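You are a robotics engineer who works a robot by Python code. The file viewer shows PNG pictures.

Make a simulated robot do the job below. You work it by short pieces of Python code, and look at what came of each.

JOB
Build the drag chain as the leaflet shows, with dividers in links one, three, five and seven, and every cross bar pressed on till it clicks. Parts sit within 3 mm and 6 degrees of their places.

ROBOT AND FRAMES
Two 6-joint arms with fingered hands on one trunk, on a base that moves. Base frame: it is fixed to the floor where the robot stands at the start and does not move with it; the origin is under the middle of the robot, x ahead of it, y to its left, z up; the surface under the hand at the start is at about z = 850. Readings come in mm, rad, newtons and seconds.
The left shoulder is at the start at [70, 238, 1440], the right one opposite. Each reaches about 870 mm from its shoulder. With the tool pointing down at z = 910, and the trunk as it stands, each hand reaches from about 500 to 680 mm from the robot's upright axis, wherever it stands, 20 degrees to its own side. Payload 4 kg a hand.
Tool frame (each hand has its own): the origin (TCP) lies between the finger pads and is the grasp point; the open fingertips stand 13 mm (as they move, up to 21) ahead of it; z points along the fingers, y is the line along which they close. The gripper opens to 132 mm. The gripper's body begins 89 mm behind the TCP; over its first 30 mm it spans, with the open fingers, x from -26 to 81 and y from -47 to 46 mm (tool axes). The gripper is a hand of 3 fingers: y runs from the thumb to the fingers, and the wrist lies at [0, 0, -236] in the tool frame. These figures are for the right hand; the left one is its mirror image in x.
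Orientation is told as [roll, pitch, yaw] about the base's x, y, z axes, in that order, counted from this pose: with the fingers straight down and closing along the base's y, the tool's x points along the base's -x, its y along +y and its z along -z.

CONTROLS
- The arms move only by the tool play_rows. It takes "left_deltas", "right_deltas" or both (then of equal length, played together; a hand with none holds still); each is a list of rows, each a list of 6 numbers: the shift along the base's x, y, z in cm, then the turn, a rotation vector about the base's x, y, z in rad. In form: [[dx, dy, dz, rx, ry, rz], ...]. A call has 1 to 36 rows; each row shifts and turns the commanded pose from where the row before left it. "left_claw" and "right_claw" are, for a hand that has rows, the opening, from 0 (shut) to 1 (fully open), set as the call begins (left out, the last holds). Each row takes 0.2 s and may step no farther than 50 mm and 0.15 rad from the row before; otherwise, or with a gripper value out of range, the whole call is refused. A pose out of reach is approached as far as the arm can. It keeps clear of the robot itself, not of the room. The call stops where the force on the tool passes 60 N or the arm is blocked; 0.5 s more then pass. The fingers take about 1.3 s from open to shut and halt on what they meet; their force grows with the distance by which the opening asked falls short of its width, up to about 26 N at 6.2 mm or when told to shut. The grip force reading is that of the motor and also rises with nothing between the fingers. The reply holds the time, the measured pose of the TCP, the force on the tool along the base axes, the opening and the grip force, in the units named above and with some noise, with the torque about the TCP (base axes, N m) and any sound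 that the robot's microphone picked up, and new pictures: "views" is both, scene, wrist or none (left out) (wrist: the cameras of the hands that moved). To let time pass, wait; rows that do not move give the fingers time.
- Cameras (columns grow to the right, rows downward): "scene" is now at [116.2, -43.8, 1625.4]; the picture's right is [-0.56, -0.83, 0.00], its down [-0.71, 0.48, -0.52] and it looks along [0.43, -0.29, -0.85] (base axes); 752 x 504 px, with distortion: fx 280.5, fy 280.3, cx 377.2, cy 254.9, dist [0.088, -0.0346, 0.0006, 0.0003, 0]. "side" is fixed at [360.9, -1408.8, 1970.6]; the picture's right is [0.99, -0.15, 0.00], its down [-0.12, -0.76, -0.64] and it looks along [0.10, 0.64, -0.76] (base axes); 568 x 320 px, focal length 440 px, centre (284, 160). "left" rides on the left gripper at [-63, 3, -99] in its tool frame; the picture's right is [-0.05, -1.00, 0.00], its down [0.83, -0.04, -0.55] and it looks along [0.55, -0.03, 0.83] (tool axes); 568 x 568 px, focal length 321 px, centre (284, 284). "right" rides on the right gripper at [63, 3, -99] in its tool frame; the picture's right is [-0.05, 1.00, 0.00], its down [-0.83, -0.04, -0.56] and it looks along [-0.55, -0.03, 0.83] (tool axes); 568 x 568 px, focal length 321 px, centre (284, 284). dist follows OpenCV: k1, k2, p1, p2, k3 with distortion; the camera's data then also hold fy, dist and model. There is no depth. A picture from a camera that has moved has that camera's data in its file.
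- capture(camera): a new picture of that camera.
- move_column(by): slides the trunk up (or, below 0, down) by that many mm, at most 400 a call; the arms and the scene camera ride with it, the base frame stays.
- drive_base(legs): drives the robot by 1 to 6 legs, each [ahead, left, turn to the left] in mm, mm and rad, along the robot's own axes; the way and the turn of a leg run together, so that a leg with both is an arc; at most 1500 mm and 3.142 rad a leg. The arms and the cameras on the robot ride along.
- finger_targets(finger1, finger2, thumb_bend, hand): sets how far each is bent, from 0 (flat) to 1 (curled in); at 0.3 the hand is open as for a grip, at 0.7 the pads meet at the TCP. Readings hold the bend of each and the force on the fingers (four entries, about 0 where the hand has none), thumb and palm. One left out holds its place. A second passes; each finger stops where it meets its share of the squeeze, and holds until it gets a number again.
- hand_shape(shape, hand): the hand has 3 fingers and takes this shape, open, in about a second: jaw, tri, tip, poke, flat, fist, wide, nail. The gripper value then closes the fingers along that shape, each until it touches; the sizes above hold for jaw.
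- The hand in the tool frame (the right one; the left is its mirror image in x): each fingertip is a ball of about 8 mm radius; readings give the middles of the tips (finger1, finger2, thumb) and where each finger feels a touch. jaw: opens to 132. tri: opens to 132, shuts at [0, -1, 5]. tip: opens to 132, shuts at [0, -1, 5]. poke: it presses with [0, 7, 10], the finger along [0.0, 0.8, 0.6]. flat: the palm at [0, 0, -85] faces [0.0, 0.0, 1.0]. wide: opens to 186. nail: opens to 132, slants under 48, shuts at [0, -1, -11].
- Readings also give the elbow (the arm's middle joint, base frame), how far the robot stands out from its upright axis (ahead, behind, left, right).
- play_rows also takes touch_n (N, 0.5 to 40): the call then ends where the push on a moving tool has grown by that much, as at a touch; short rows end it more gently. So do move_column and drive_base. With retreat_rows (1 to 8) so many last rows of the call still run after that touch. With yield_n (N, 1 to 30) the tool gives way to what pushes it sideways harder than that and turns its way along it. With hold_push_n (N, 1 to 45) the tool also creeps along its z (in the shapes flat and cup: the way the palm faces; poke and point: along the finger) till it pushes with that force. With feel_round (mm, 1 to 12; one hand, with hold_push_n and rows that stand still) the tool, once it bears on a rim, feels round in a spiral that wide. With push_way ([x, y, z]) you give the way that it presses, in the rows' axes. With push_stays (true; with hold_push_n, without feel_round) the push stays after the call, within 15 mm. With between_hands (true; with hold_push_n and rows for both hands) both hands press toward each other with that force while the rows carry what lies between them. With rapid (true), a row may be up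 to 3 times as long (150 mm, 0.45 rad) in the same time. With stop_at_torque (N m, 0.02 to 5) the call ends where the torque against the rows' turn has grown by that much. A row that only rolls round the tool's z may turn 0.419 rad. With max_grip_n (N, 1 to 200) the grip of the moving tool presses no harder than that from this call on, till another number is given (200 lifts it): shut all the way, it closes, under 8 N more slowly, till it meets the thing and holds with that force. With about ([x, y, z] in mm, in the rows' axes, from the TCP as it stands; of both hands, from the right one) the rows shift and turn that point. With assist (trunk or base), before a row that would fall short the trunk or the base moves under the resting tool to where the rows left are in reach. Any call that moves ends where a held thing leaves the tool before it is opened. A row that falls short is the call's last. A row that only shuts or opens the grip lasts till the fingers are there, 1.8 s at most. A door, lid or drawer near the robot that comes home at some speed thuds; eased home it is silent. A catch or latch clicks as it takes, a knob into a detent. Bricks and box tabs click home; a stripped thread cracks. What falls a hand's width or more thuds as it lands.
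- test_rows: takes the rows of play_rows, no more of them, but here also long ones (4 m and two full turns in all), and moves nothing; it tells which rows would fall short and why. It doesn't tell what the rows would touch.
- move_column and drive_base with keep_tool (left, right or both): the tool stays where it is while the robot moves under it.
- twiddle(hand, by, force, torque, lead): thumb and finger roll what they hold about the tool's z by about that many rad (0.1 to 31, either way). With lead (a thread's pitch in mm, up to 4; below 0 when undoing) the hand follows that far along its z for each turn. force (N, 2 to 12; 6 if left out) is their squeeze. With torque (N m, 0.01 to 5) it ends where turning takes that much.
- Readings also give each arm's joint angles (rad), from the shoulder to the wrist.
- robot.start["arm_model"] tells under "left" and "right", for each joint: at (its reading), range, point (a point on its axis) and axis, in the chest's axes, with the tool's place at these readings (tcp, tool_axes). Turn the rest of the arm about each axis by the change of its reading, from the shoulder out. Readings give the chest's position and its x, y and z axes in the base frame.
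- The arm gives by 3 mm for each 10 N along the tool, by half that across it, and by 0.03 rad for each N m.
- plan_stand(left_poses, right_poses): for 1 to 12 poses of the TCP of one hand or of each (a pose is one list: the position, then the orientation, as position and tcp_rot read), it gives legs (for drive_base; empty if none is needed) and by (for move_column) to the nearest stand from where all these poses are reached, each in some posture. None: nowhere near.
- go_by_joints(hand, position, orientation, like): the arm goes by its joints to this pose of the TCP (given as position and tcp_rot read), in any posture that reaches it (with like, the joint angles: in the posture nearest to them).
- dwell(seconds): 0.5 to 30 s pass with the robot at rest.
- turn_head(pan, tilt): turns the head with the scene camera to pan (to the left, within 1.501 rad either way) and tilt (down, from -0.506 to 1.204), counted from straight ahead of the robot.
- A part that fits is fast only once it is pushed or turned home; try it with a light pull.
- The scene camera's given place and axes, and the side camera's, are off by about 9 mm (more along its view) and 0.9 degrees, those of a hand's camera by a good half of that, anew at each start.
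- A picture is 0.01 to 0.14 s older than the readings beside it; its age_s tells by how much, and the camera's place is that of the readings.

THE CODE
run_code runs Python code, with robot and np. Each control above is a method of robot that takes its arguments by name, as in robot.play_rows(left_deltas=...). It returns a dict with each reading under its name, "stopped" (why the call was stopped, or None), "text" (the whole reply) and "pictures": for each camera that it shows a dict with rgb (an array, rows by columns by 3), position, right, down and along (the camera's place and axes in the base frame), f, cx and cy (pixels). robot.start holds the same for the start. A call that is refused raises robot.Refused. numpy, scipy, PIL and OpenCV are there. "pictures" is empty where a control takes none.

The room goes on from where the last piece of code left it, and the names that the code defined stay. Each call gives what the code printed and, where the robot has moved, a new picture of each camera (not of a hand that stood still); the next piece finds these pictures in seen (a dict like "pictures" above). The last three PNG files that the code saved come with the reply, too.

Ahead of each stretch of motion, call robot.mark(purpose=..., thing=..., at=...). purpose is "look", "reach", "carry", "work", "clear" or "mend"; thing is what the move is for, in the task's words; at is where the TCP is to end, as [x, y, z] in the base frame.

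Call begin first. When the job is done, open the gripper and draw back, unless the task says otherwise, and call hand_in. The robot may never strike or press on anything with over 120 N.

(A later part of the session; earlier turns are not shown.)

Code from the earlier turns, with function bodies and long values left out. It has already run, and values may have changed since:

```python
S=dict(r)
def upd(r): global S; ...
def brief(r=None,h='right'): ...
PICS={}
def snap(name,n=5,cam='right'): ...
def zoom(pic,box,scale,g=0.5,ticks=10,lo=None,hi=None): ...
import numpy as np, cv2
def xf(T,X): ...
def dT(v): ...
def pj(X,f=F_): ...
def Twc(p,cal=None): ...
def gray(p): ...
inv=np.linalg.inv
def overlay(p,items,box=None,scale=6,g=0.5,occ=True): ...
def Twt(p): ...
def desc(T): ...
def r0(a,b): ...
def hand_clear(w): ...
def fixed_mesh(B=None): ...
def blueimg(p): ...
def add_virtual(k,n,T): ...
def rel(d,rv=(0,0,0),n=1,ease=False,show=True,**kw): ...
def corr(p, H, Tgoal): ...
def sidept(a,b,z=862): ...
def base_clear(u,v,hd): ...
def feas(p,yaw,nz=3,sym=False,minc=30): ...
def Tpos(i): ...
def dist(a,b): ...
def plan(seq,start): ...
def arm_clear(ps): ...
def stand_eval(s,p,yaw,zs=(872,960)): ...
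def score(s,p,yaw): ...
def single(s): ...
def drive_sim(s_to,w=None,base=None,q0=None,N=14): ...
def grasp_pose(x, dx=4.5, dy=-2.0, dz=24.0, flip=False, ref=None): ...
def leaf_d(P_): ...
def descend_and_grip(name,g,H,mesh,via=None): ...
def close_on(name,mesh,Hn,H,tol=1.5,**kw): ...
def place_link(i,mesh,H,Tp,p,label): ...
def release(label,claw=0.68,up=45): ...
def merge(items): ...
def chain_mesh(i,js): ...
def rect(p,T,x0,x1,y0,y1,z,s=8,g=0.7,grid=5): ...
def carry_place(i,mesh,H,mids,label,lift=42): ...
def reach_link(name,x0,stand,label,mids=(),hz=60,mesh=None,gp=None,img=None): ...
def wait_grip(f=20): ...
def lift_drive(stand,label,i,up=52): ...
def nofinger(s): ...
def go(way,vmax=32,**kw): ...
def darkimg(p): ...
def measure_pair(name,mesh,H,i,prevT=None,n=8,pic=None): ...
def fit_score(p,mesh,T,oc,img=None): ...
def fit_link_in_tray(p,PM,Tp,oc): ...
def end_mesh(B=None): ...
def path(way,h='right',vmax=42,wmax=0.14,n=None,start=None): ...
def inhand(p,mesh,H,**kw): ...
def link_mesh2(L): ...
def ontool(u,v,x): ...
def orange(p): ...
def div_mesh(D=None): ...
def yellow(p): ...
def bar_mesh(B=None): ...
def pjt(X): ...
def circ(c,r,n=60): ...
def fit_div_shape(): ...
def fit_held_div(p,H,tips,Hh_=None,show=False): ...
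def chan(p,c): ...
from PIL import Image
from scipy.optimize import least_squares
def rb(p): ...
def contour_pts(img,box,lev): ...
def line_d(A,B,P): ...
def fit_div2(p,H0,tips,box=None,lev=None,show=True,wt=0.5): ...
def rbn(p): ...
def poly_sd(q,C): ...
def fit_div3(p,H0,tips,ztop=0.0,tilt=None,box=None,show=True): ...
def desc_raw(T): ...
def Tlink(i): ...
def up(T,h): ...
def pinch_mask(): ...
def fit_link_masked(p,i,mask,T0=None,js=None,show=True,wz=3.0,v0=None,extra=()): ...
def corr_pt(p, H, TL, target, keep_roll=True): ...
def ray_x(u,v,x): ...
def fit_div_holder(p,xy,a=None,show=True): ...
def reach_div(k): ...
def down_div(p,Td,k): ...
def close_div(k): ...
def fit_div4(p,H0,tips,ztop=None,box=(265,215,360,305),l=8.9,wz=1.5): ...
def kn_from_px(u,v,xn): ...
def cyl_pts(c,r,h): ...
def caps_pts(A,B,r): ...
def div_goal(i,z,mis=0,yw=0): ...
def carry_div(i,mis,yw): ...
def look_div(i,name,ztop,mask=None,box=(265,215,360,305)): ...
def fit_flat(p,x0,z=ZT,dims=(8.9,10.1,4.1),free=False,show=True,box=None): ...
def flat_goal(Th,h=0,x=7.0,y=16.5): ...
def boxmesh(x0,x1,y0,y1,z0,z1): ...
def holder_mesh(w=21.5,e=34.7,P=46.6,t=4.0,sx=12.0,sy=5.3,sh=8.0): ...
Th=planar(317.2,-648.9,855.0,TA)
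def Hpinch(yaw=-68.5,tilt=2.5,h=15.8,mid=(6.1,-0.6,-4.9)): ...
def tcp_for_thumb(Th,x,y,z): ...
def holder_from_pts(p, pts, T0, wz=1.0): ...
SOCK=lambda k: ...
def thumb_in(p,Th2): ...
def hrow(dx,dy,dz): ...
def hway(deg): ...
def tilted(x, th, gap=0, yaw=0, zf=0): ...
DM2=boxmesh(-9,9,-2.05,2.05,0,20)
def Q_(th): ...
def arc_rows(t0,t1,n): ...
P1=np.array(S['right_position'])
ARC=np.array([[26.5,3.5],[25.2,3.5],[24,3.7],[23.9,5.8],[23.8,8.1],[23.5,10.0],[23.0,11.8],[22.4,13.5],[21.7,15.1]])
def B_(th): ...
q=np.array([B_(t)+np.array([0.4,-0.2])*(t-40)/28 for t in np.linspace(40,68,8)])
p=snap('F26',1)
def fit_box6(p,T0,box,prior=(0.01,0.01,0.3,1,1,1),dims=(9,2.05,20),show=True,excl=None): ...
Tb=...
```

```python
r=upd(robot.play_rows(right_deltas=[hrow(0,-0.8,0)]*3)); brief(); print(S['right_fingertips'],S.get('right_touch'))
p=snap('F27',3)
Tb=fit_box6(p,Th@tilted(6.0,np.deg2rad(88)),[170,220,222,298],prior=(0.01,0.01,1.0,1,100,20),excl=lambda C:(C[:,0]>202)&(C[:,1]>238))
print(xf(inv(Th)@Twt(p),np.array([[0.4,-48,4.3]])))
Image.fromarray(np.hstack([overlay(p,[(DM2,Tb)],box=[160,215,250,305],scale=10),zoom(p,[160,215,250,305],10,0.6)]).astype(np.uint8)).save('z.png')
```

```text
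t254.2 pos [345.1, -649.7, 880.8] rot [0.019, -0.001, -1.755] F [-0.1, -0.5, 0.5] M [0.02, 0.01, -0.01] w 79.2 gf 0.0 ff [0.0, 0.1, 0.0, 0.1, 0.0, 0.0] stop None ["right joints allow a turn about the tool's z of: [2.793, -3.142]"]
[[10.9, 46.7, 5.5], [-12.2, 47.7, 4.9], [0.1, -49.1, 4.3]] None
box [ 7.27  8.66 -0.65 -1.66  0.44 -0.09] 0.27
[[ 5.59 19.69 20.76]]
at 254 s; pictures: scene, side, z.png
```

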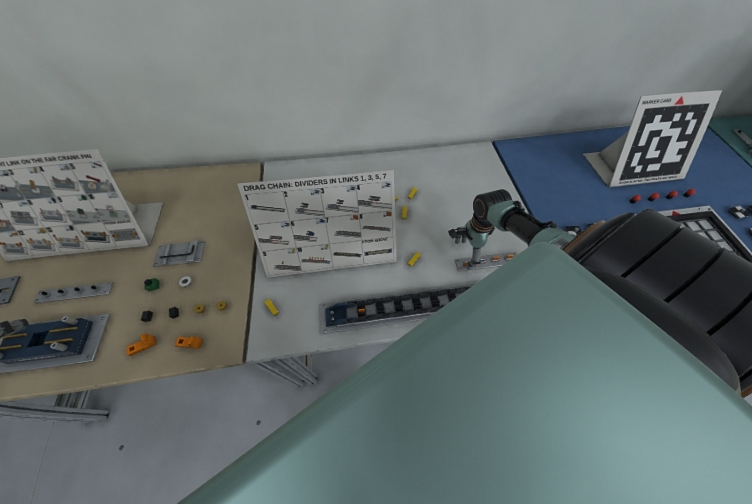

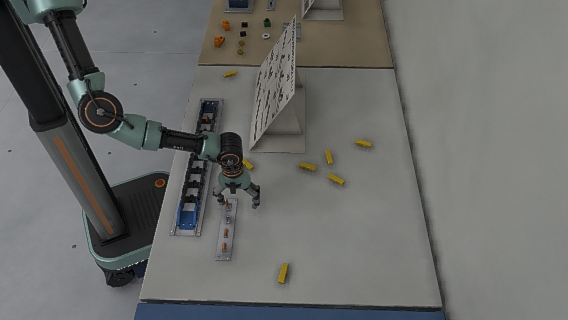

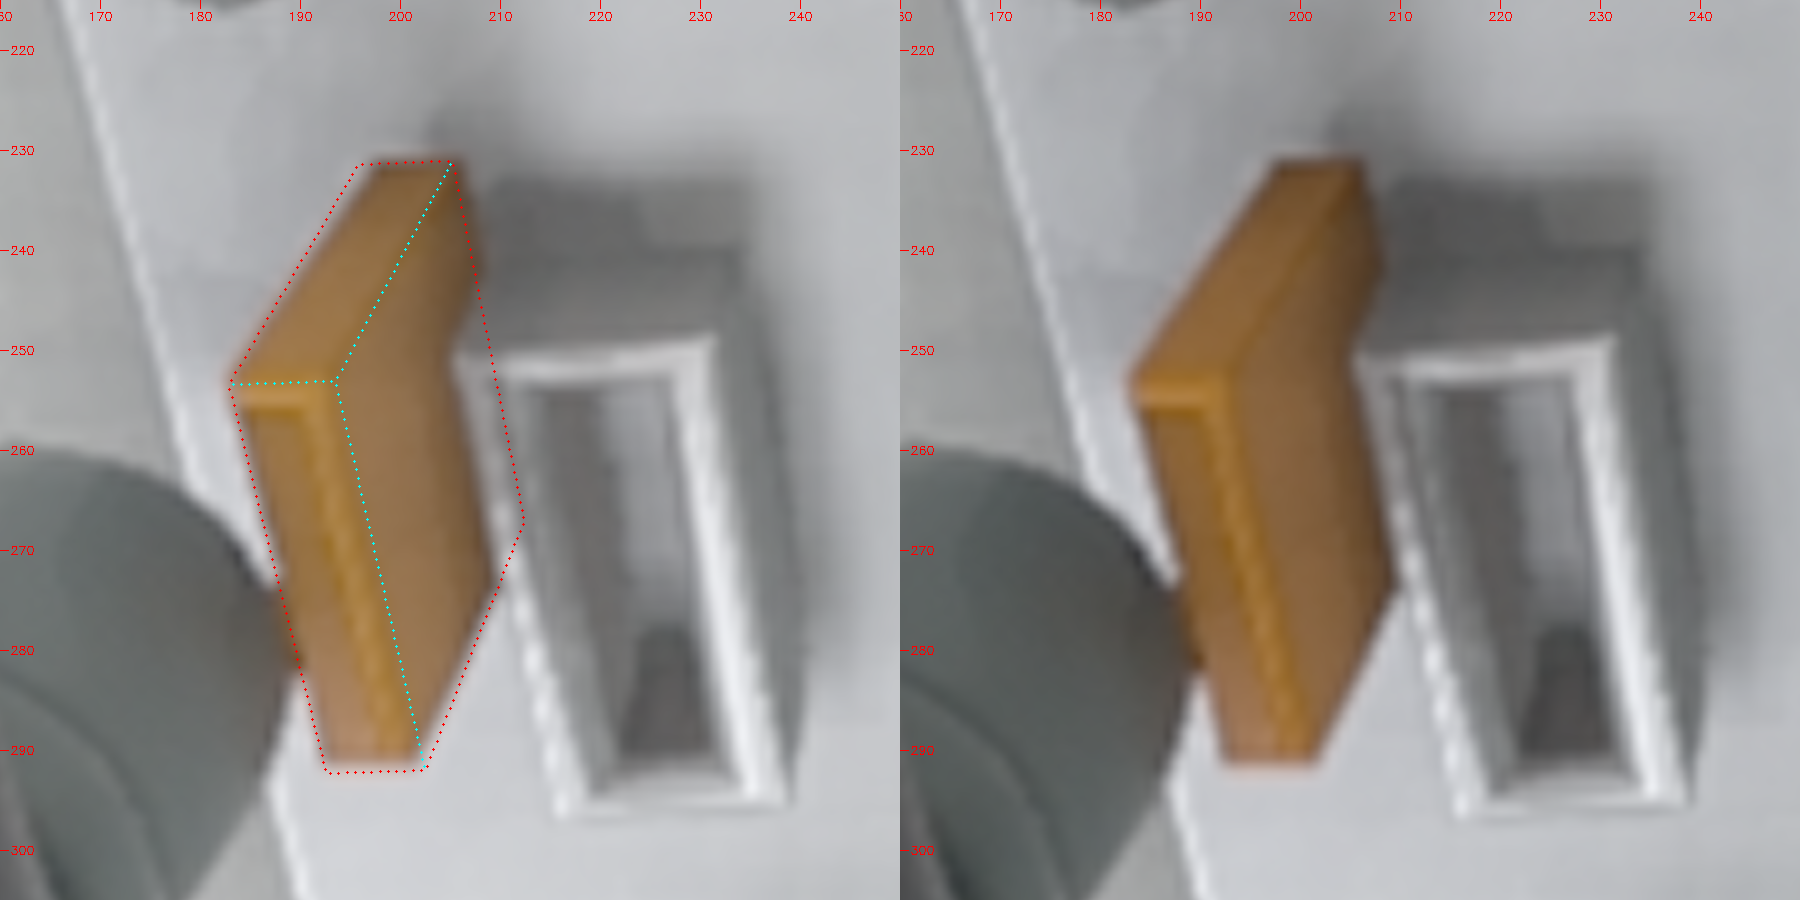

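```python
r=upd(robot.play_rows(right_deltas=[hrow(0,-0.8,0)]*2)); brief(); print(S['right_fingertips'],S.get('right_touch'))
p1=snap('F28',3)
r=upd(robot.play_rows(right_deltas=[hrow(0,1.0,0)]*3)); brief(); print(S['right_fingertips'],S.get('right_touch'))
p=snap('F29',3)
Image.fromarray(np.hstack([zoom(p1,[160,215,250,305],10,0.6),zoom(p,[160,215,250,305],10,0.6)]).astype(np.uint8)).save('z.png')
```

```text
t254.9 pos [345.8, -647.5, 881.8] rot [0.019, -0.001, -1.755] F [0.5, -0.6, 0.3] M [0.0, 0.01, -0.05] w 79.2 gf 0.1 ff [0.0, 0.0, 0.0, 0.0, 0.0, 0.1] stop None ["right joints allow a turn about the tool's z of: [2.793, -3.142]"]
[[10.9, 46.7, 5.5], [-12.2, 47.7, 4.9], [0.1, -49.1, 4.3]] None
t255.8 pos [343.3, -647.9, 879.6] rot [0.019, -0.001, -1.755] F [-0.2, 0.4, 0.0] M [-0.02, 0.02, -0.01] w 79.2 gf 0.0 ff [0.0, 0.0, 0.0, 0.1, 0.1, 0.1] stop None ["right joints allow a turn about the tool's z of: [2.793, -3.142]"]
[[10.9, 46.7, 5.5], [-12.2, 47.7, 4.9], [0.1, -49.1, 4.3]] None
at 256 s; pictures: scene, side, z.png
```

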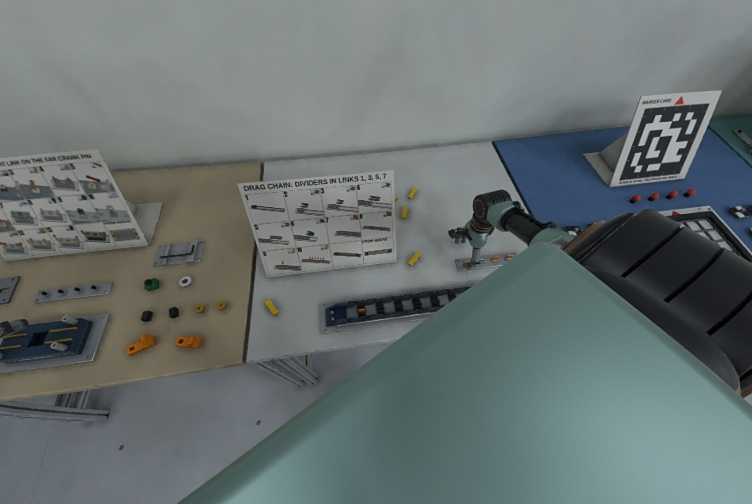

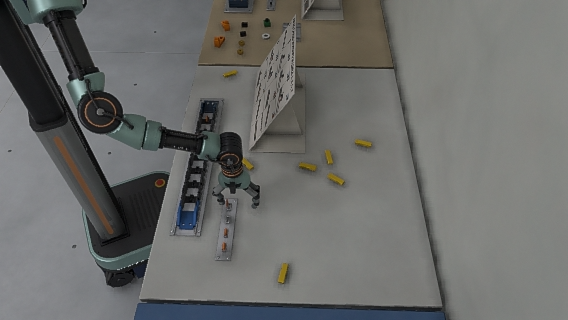

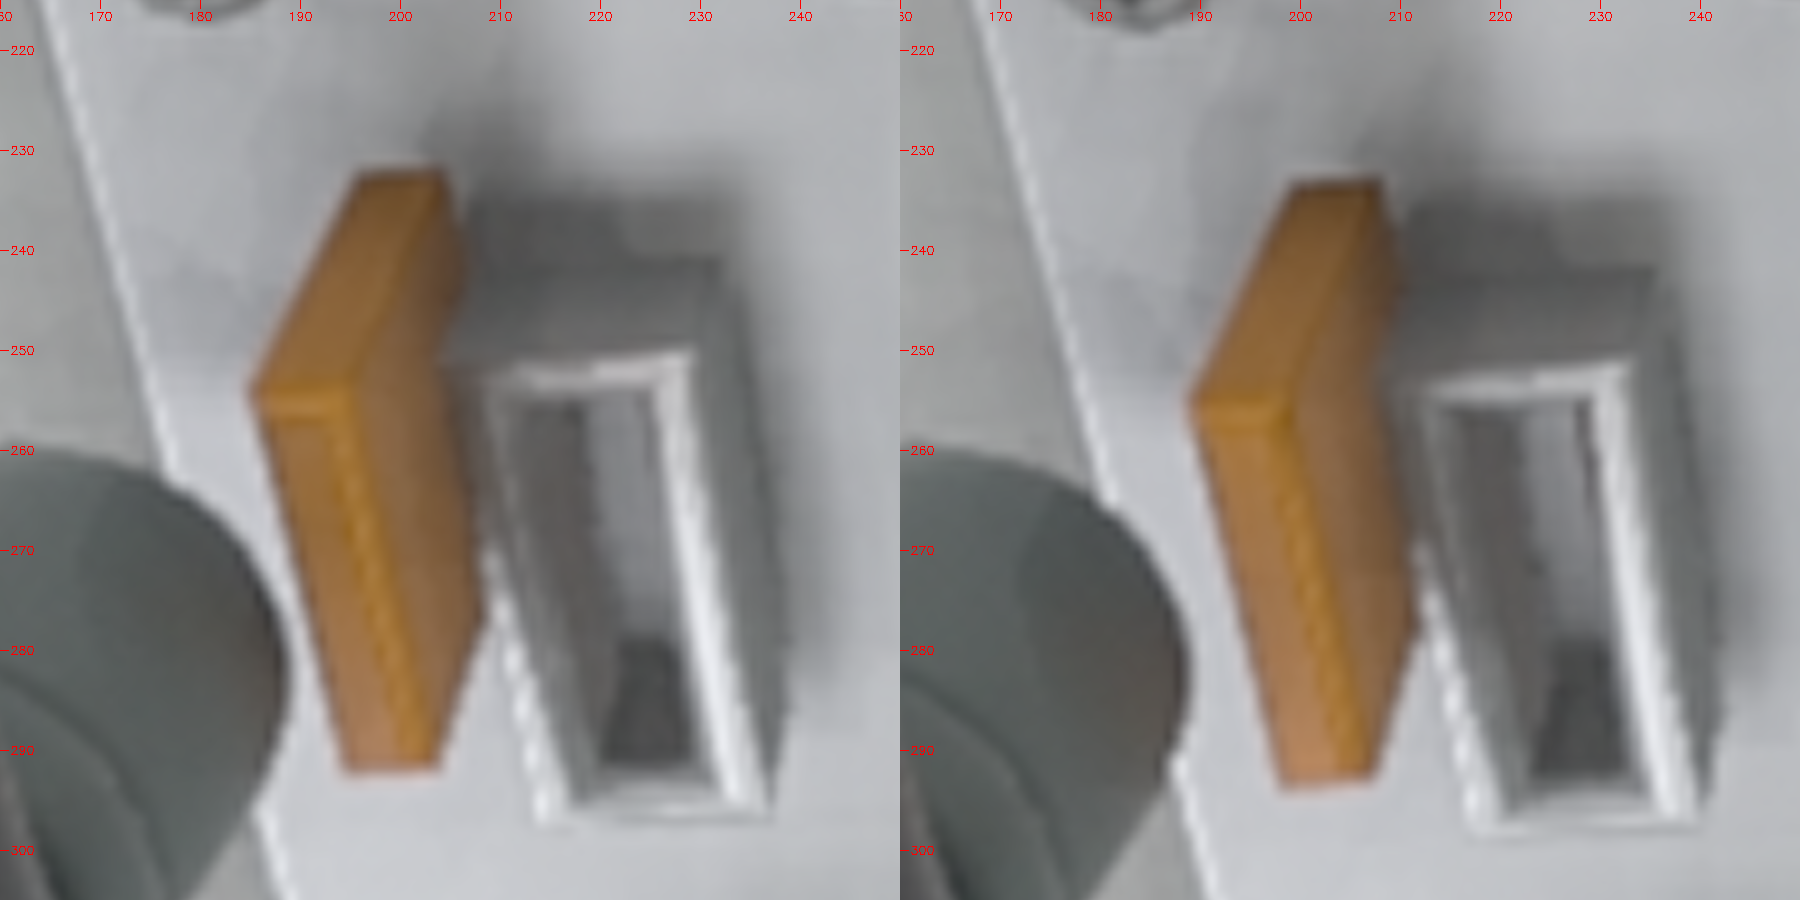

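```python
Tb=fit_box6(p,Th@tilted(6.5,np.deg2rad(90)),[175,220,226,298],prior=(0.01,0.01,2.0,300,300,20),excl=lambda C:(C[:,0]>206)&(C[:,1]>238))
Tn=Twt(p); c=xf(inv(Tn),xf(Tb,np.array([[0,0,18.]])))[0]; print(c)
d=Tn[:3,:3]@(c-np.array([0,-0.5,7.0])); print(d)
rel(d,n=4,ease=True)
r=upd(robot.finger_targets(finger1=0.64,finger2=0.64,thumb_bend=0.64,hand='right')); brief(); print(S['right_fingertips'],S['right_bend'])
p=snap('F30',4)
Image.fromarray(zoom(p,[215,205,365,335],11,0.6).astype(np.uint8)).save('z.png')
```

```text
box [ 8.5   8.19 -0.09 -0.01  0.04  0.2 ] 0.14
[  2.04 -35.08   6.69]
[-33.64   8.29  -0.35]
t257.0 pos [310.7, -639.1, 879.1] rot [0.019, -0.002, -1.755] F [1.3, -0.1, 0.1] M [0.05, -0.03, 0.02] w 79.2 gf 0.1 ff [0.0, 0.0, 0.0, 0.1, 0.1, 0.1] stop None ["right joints allow a turn about the tool's z of: [2.618, -3.142]"]
t258.2 pos [311.1, -639.0, 879.2] rot [0.019, -0.001, -1.755] F [-0.4, -0.5, -0.6] M [0.05, -0.01, 0.01] w 33.1 gf 0.2 ff [0.0, 0.0, 0.1, 0.0, 0.0, 0.0] stop None []
[[11.7, 27.5, 6.2], [-11.4, 25.0, 6.5], [0.0, -19.4, 4.6]] [0.59, 0.59, 0.63]
at 258 s; pictures: scene, right, side, z.png
```

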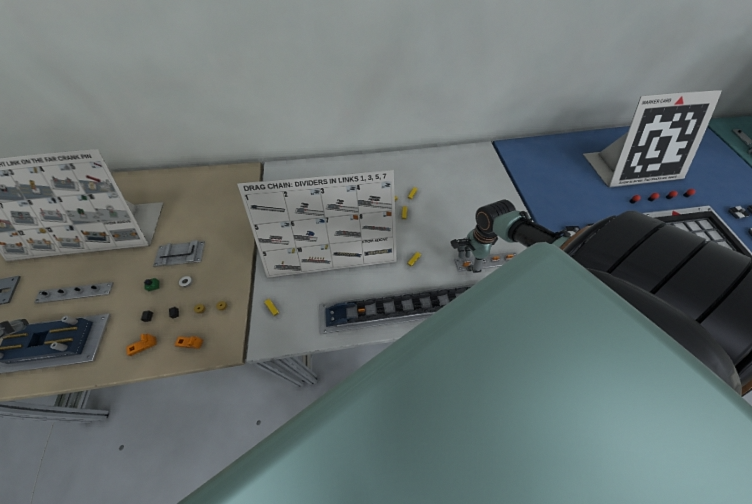

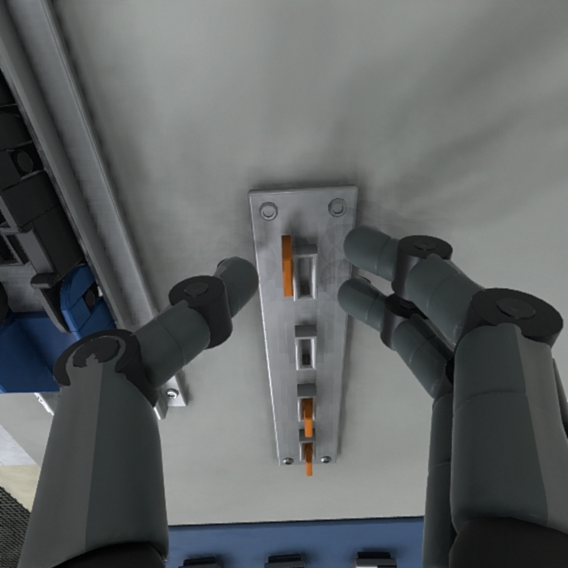

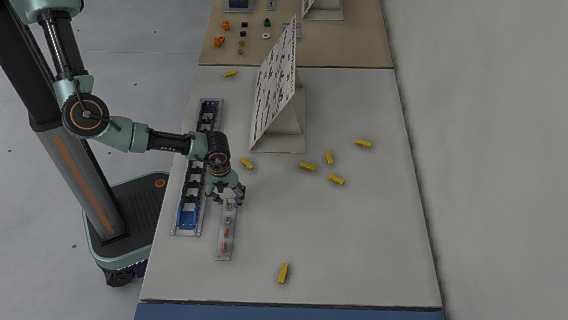

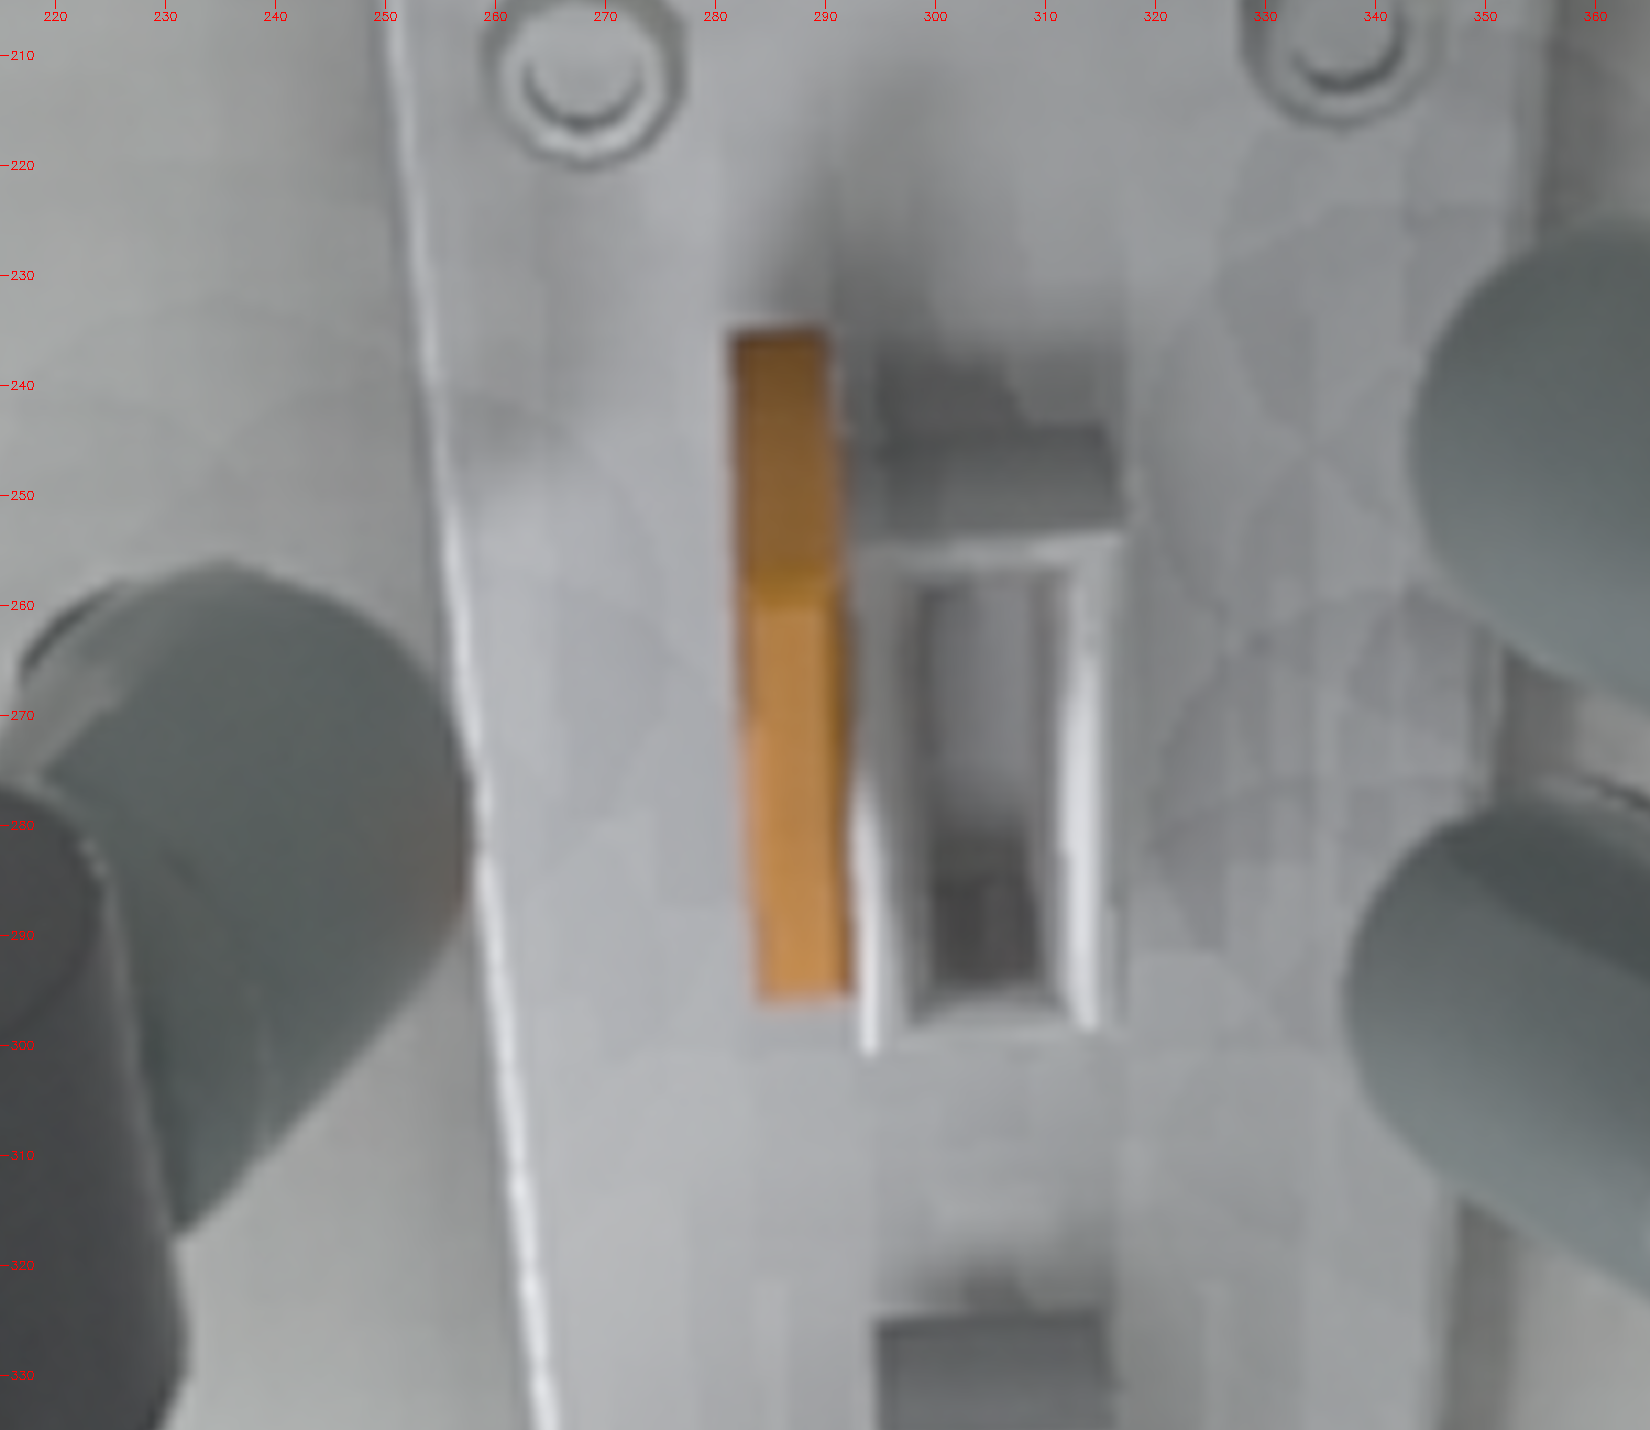

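```python
Tb=fit_box6(p,Th@tilted(6.5,np.deg2rad(90)),[270,222,305,305],prior=(0.01,0.01,2.0,300,300,5))
print('top in tool',xf(inv(Twt(p)),xf(Tb,np.array([[0,0,20.]])))[0])
r=upd(robot.finger_targets(finger1=0.668,finger2=0.668,thumb_bend=0.668,hand='right')); brief(); print(S['right_fingertips'],S['right_bend'])
p=snap('F31',2)
Image.fromarray(zoom(p,[215,205,365,335],11,0.6).astype(np.uint8)).save('z.png')
```

```text
box [ 5.86  8.   -0.65  0.01  0.03 -0.96] 0.23
top in tool [-2.1  -0.6   6.22]
t259.1 pos [311.0, -639.0, 879.1] rot [0.019, -0.001, -1.755] F [-0.3, 0.5, 0.3] M [-0.01, -0.04, 0.02] w 17.9 gf 0.1 ff [0.0, 0.1, 0.0, 0.0, 0.1, 0.1] stop None []
[[11.9, 14.9, 5.4], [-11.5, 14.4, 4.7], [-0.4, -15.6, 4.5]] [0.66, 0.66, 0.66]
at 259 s; pictures: scene, right, side, z.png
```

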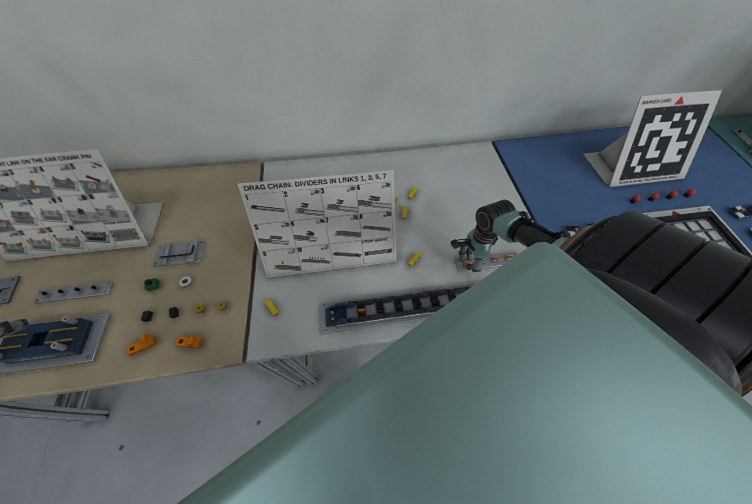

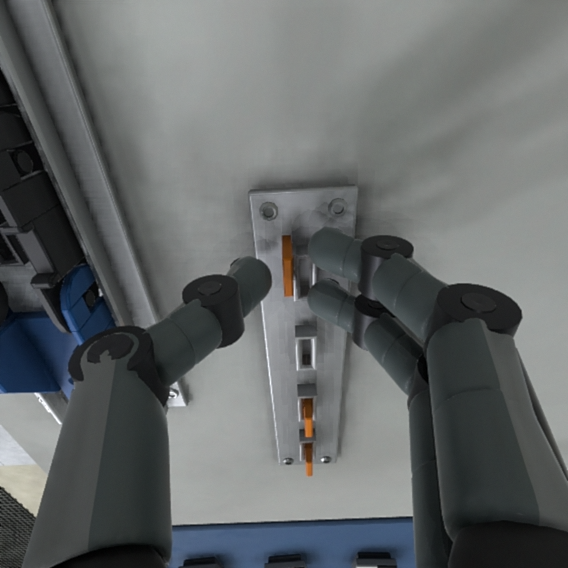

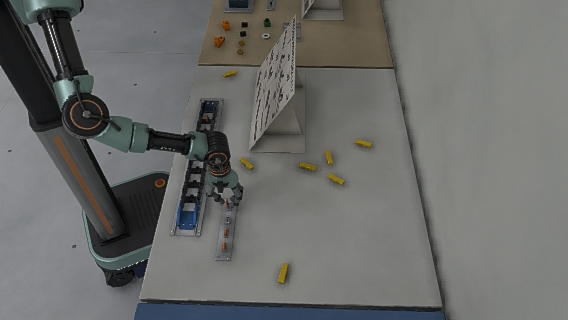

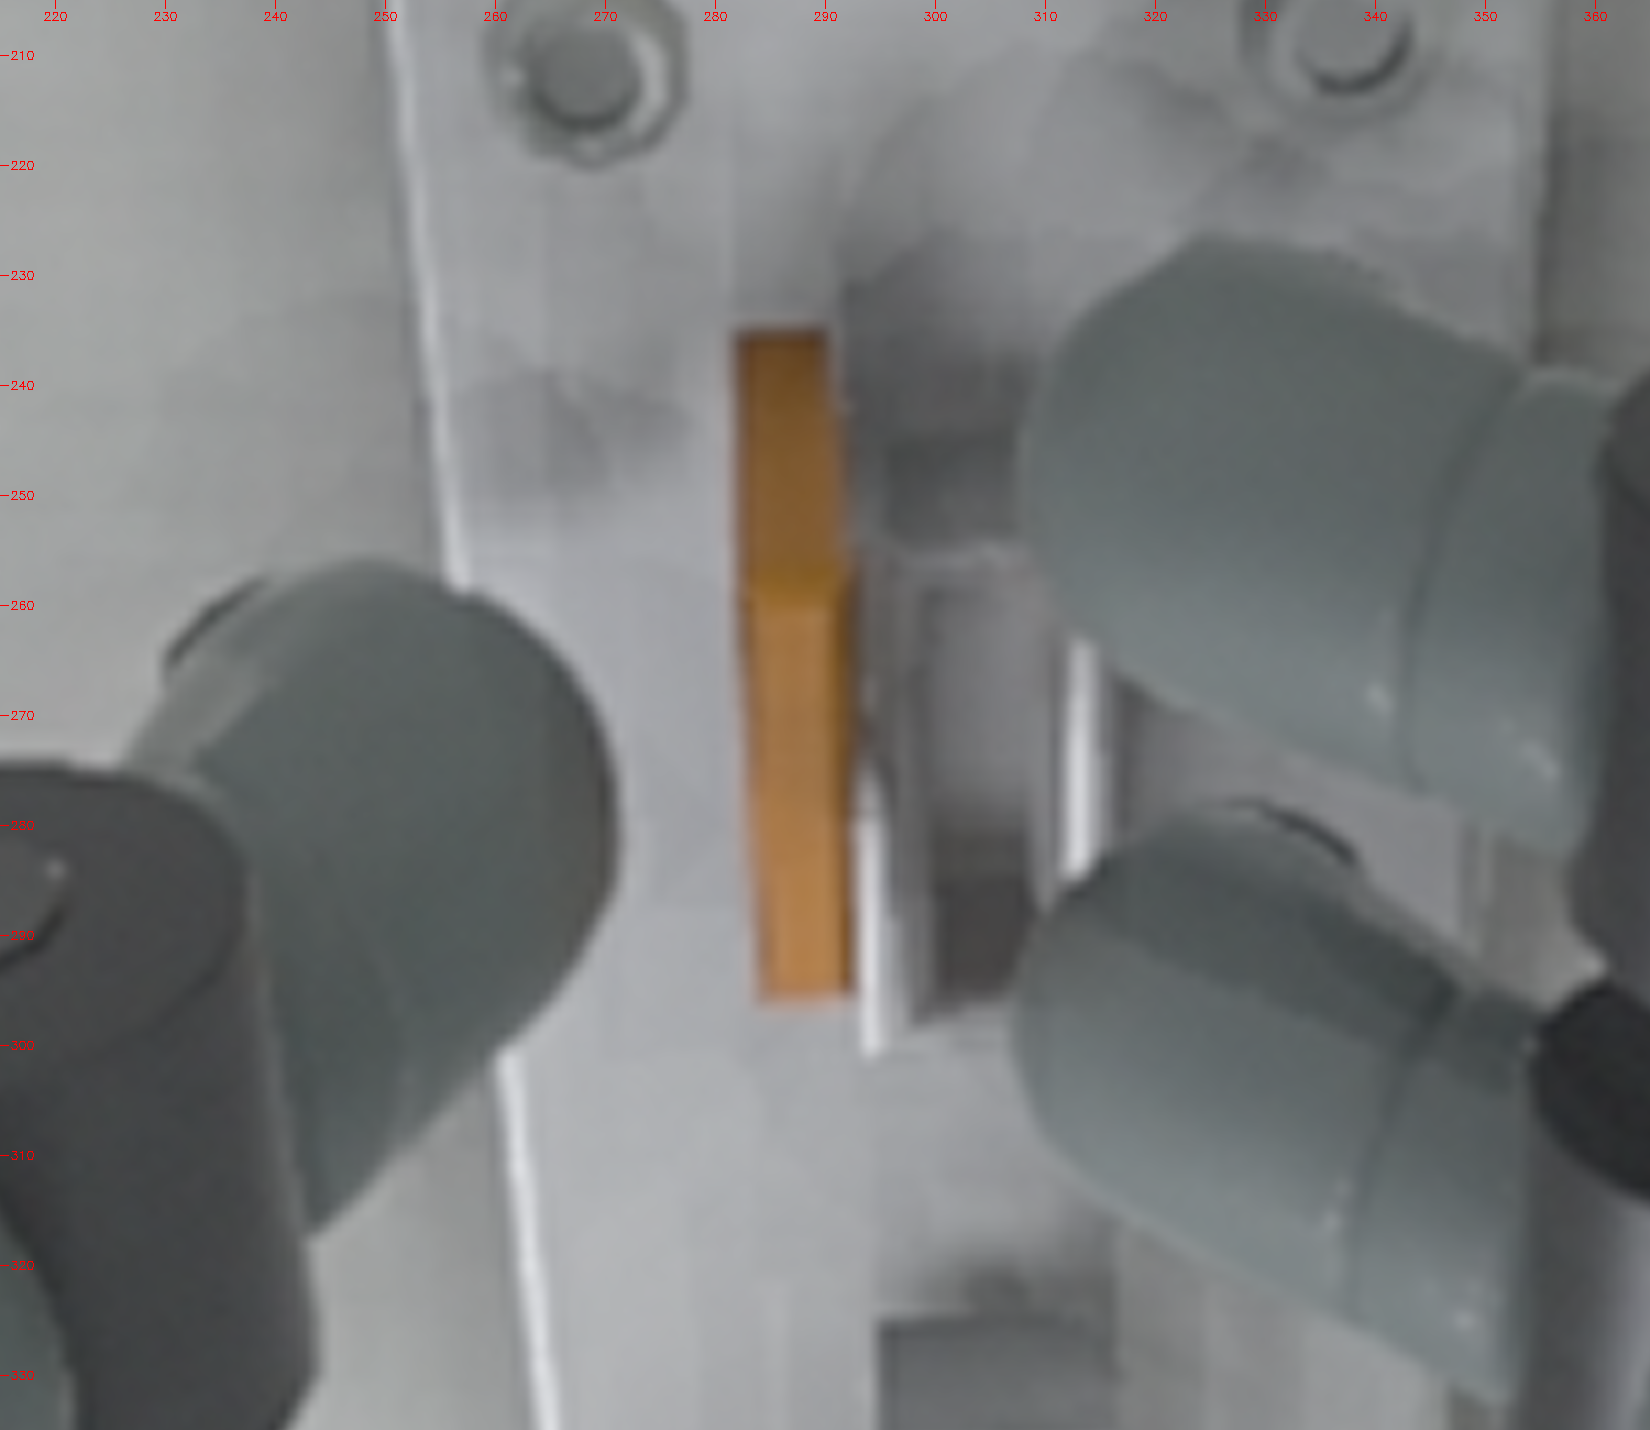

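```python
Tn=Twt(p); d=Tn[:3,:3]@np.array([-1.0,0,2.2]); rel(d,n=2,touch_n=2)
p=snap('F32',3)
def ncc_pt(pa,pb,c,r=11,s=10):
    A=gray(pa).astype(np.float32); B=gray(pb).astype(np.float32); x,y=int(round(c[0])),int(round(c[1]))
    R=cv2.matchTemplate(B[y-r-s:y+r+s+1,x-r-s:x+r+s+1],A[y-r:y+r+1,x-r:x+r+1],cv2.TM_CCOEFF_NORMED); R2=cv2.resize(R,None,fx=10,fy=10,interpolation=cv2.INTER_CUBIC)
    j,i=np.unravel_index(R2.argmax(),R2.shape); return np.array(c)+[(i+.5)/10-.5-s,(j+.5)/10-.5-s]
a=ncc_pt(PICS['F31'],p,(268,211.5)); b=ncc_pt(PICS['F31'],p,(337,208.3)); L=np.linalg.norm(a-b); row=(a[1]+b[1])/2
zs=27.2*321.4/L*(0.83+0.56*(284-row)/321.4)-99; print(a,b,L,'holder top',zs+1.5,'divider top',zs+1.5-20)
Image.fromarray(zoom(p,[215,205,365,335],11,0.6).astype(np.uint8)).save('z.png')
```

```text
t260.0 pos [311.1, -640.2, 878.8] rot [0.019, -0.001, -1.755] F [-0.1, 0.2, -0.1] M [-0.02, 0.0, 0.02] w 17.9 gf 0.0 ff [0.0, 0.1, 0.0, 0.0, 0.0, 0.0] stop None ["right joints allow a turn about the tool's z of: [2.618, -3.142]"]
[265.95 209.05] [335.95 205.75] 70.07774254354945 holder top 22.69076662987193 divider top 2.6907666298719306
at 260 s; pictures: scene, side, z.png
```

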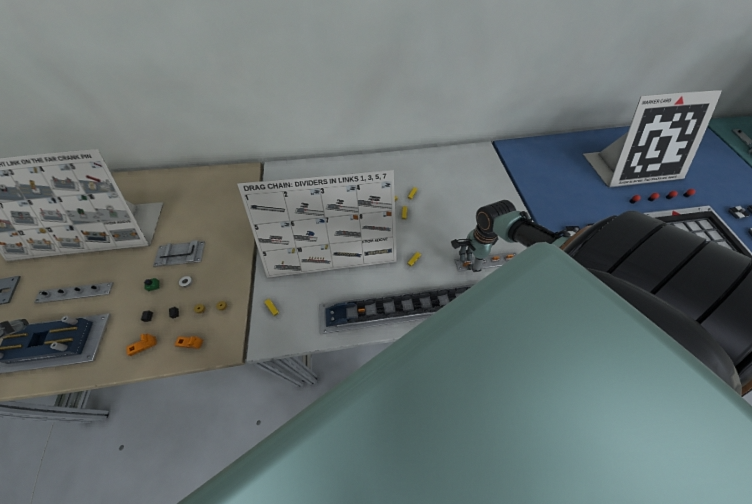

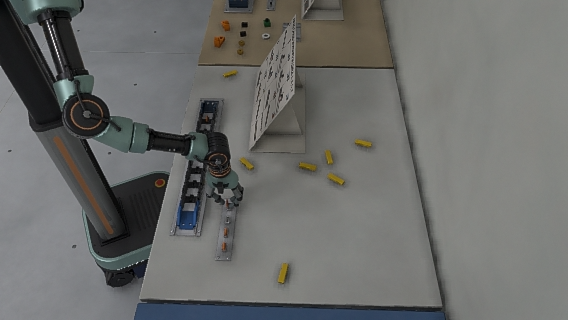

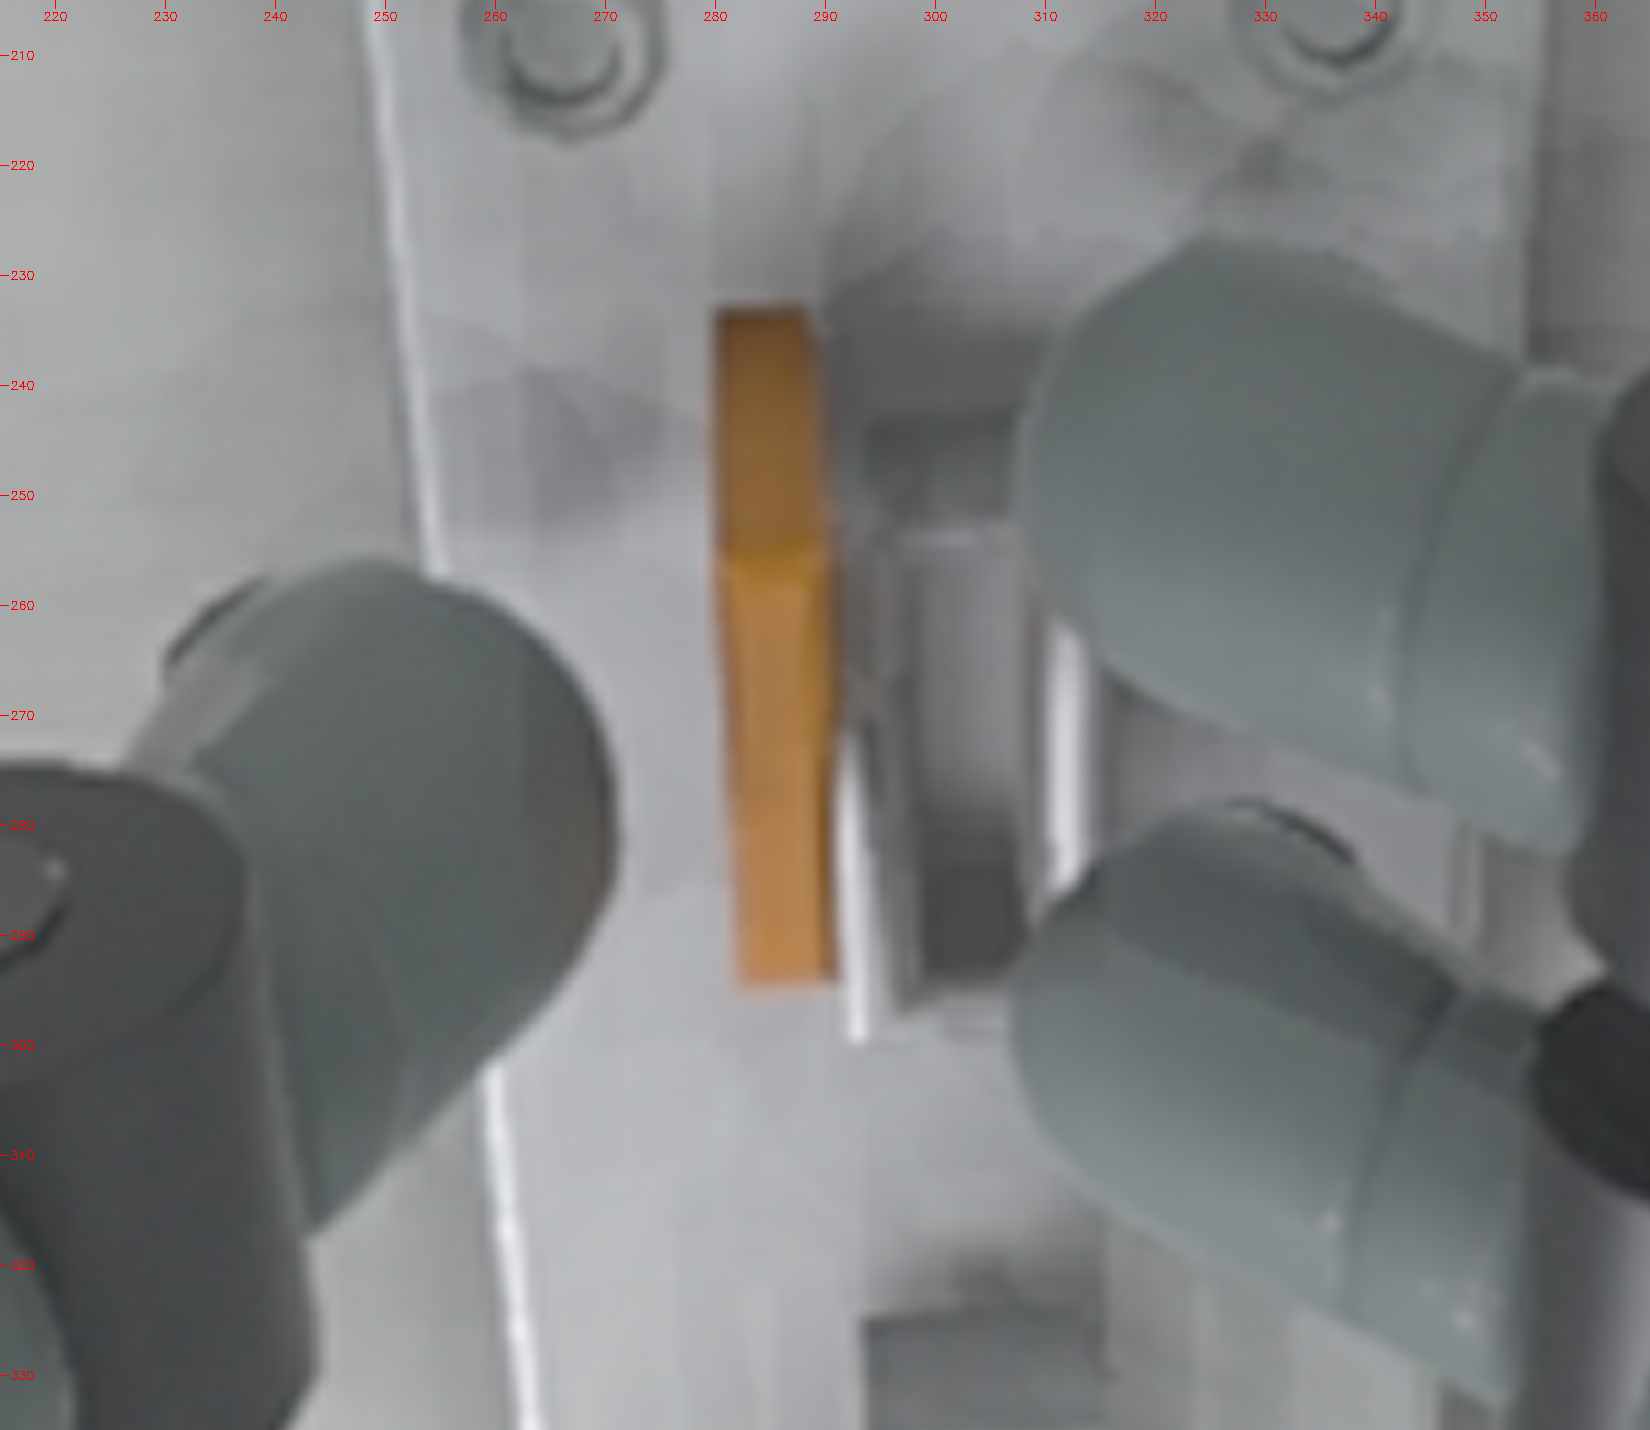

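```python
Tn=Twt(p); d=Tn[:3,:3]@np.array([0.3,-0.9,1.0]); rel(d,n=1)
p=snap('F33',2)
a=ncc_pt(PICS['F31'],p,(268,211.5)); b=ncc_pt(PICS['F31'],p,(337,208.3)); L=np.linalg.norm(a-b); row=(a[1]+b[1])/2
zs=27.2*321.4/L*(0.83+0.56*(284-row)/321.4)-99; print(a,b,L,'holder top',zs+1.5,'divider top',zs+1.5-20)
if 21.2<zs+1.5<22.9 and abs(a[0]-267.5)<3:
    r=upd(robot.finger_targets(finger1=0.712,finger2=0.712,thumb_bend=0.70,hand='right')); brief(); print(S['right_fingertips'],S['right_bend'],S.get('right_touch'))
    p=snap('F34',1)
Image.fromarray(zoom(p,[215,205,365,335],11,0.6).astype(np.uint8)).save('z.png')
```

```text
t260.5 pos [309.4, -640.7, 876.5] rot [0.019, -0.001, -1.755] F [0.1, 0.5, 0.2] M [-0.01, 0.0, 0.0] w 17.8 gf 0.1 ff [0.1, 0.1, 0.0, 0.0, 0.0, 0.0] stop None ["right joints allow a turn about the tool's z of: [2.618, -3.142]"]
[269.55 209.65] [339.85 206.35] 70.37741114874859 holder top 22.049131783452992 divider top 2.0491317834529923
t261.8 pos [309.5, -639.7, 878.4] rot [0.021, -0.001, -1.753] F [2.2, -0.5, 0.9] M [-0.02, -0.04, 0.03] w 4.2 gf 5.1 ff [2.4, 3.7, 0.2, 0.1, 3.8, 0.0] stop None []
[[11.6, 5.5, 3.3], [-12.2, 13.2, 5.9], [-0.1, -10.6, 4.8]] [0.71, 0.66, 0.7] [[10.4, -1.3, 2.5], [-9.8, 12.3, 15.2], [2.0, -4.3, 5.6]]
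at 262 s; pictures: scene, right, side, z.png
```

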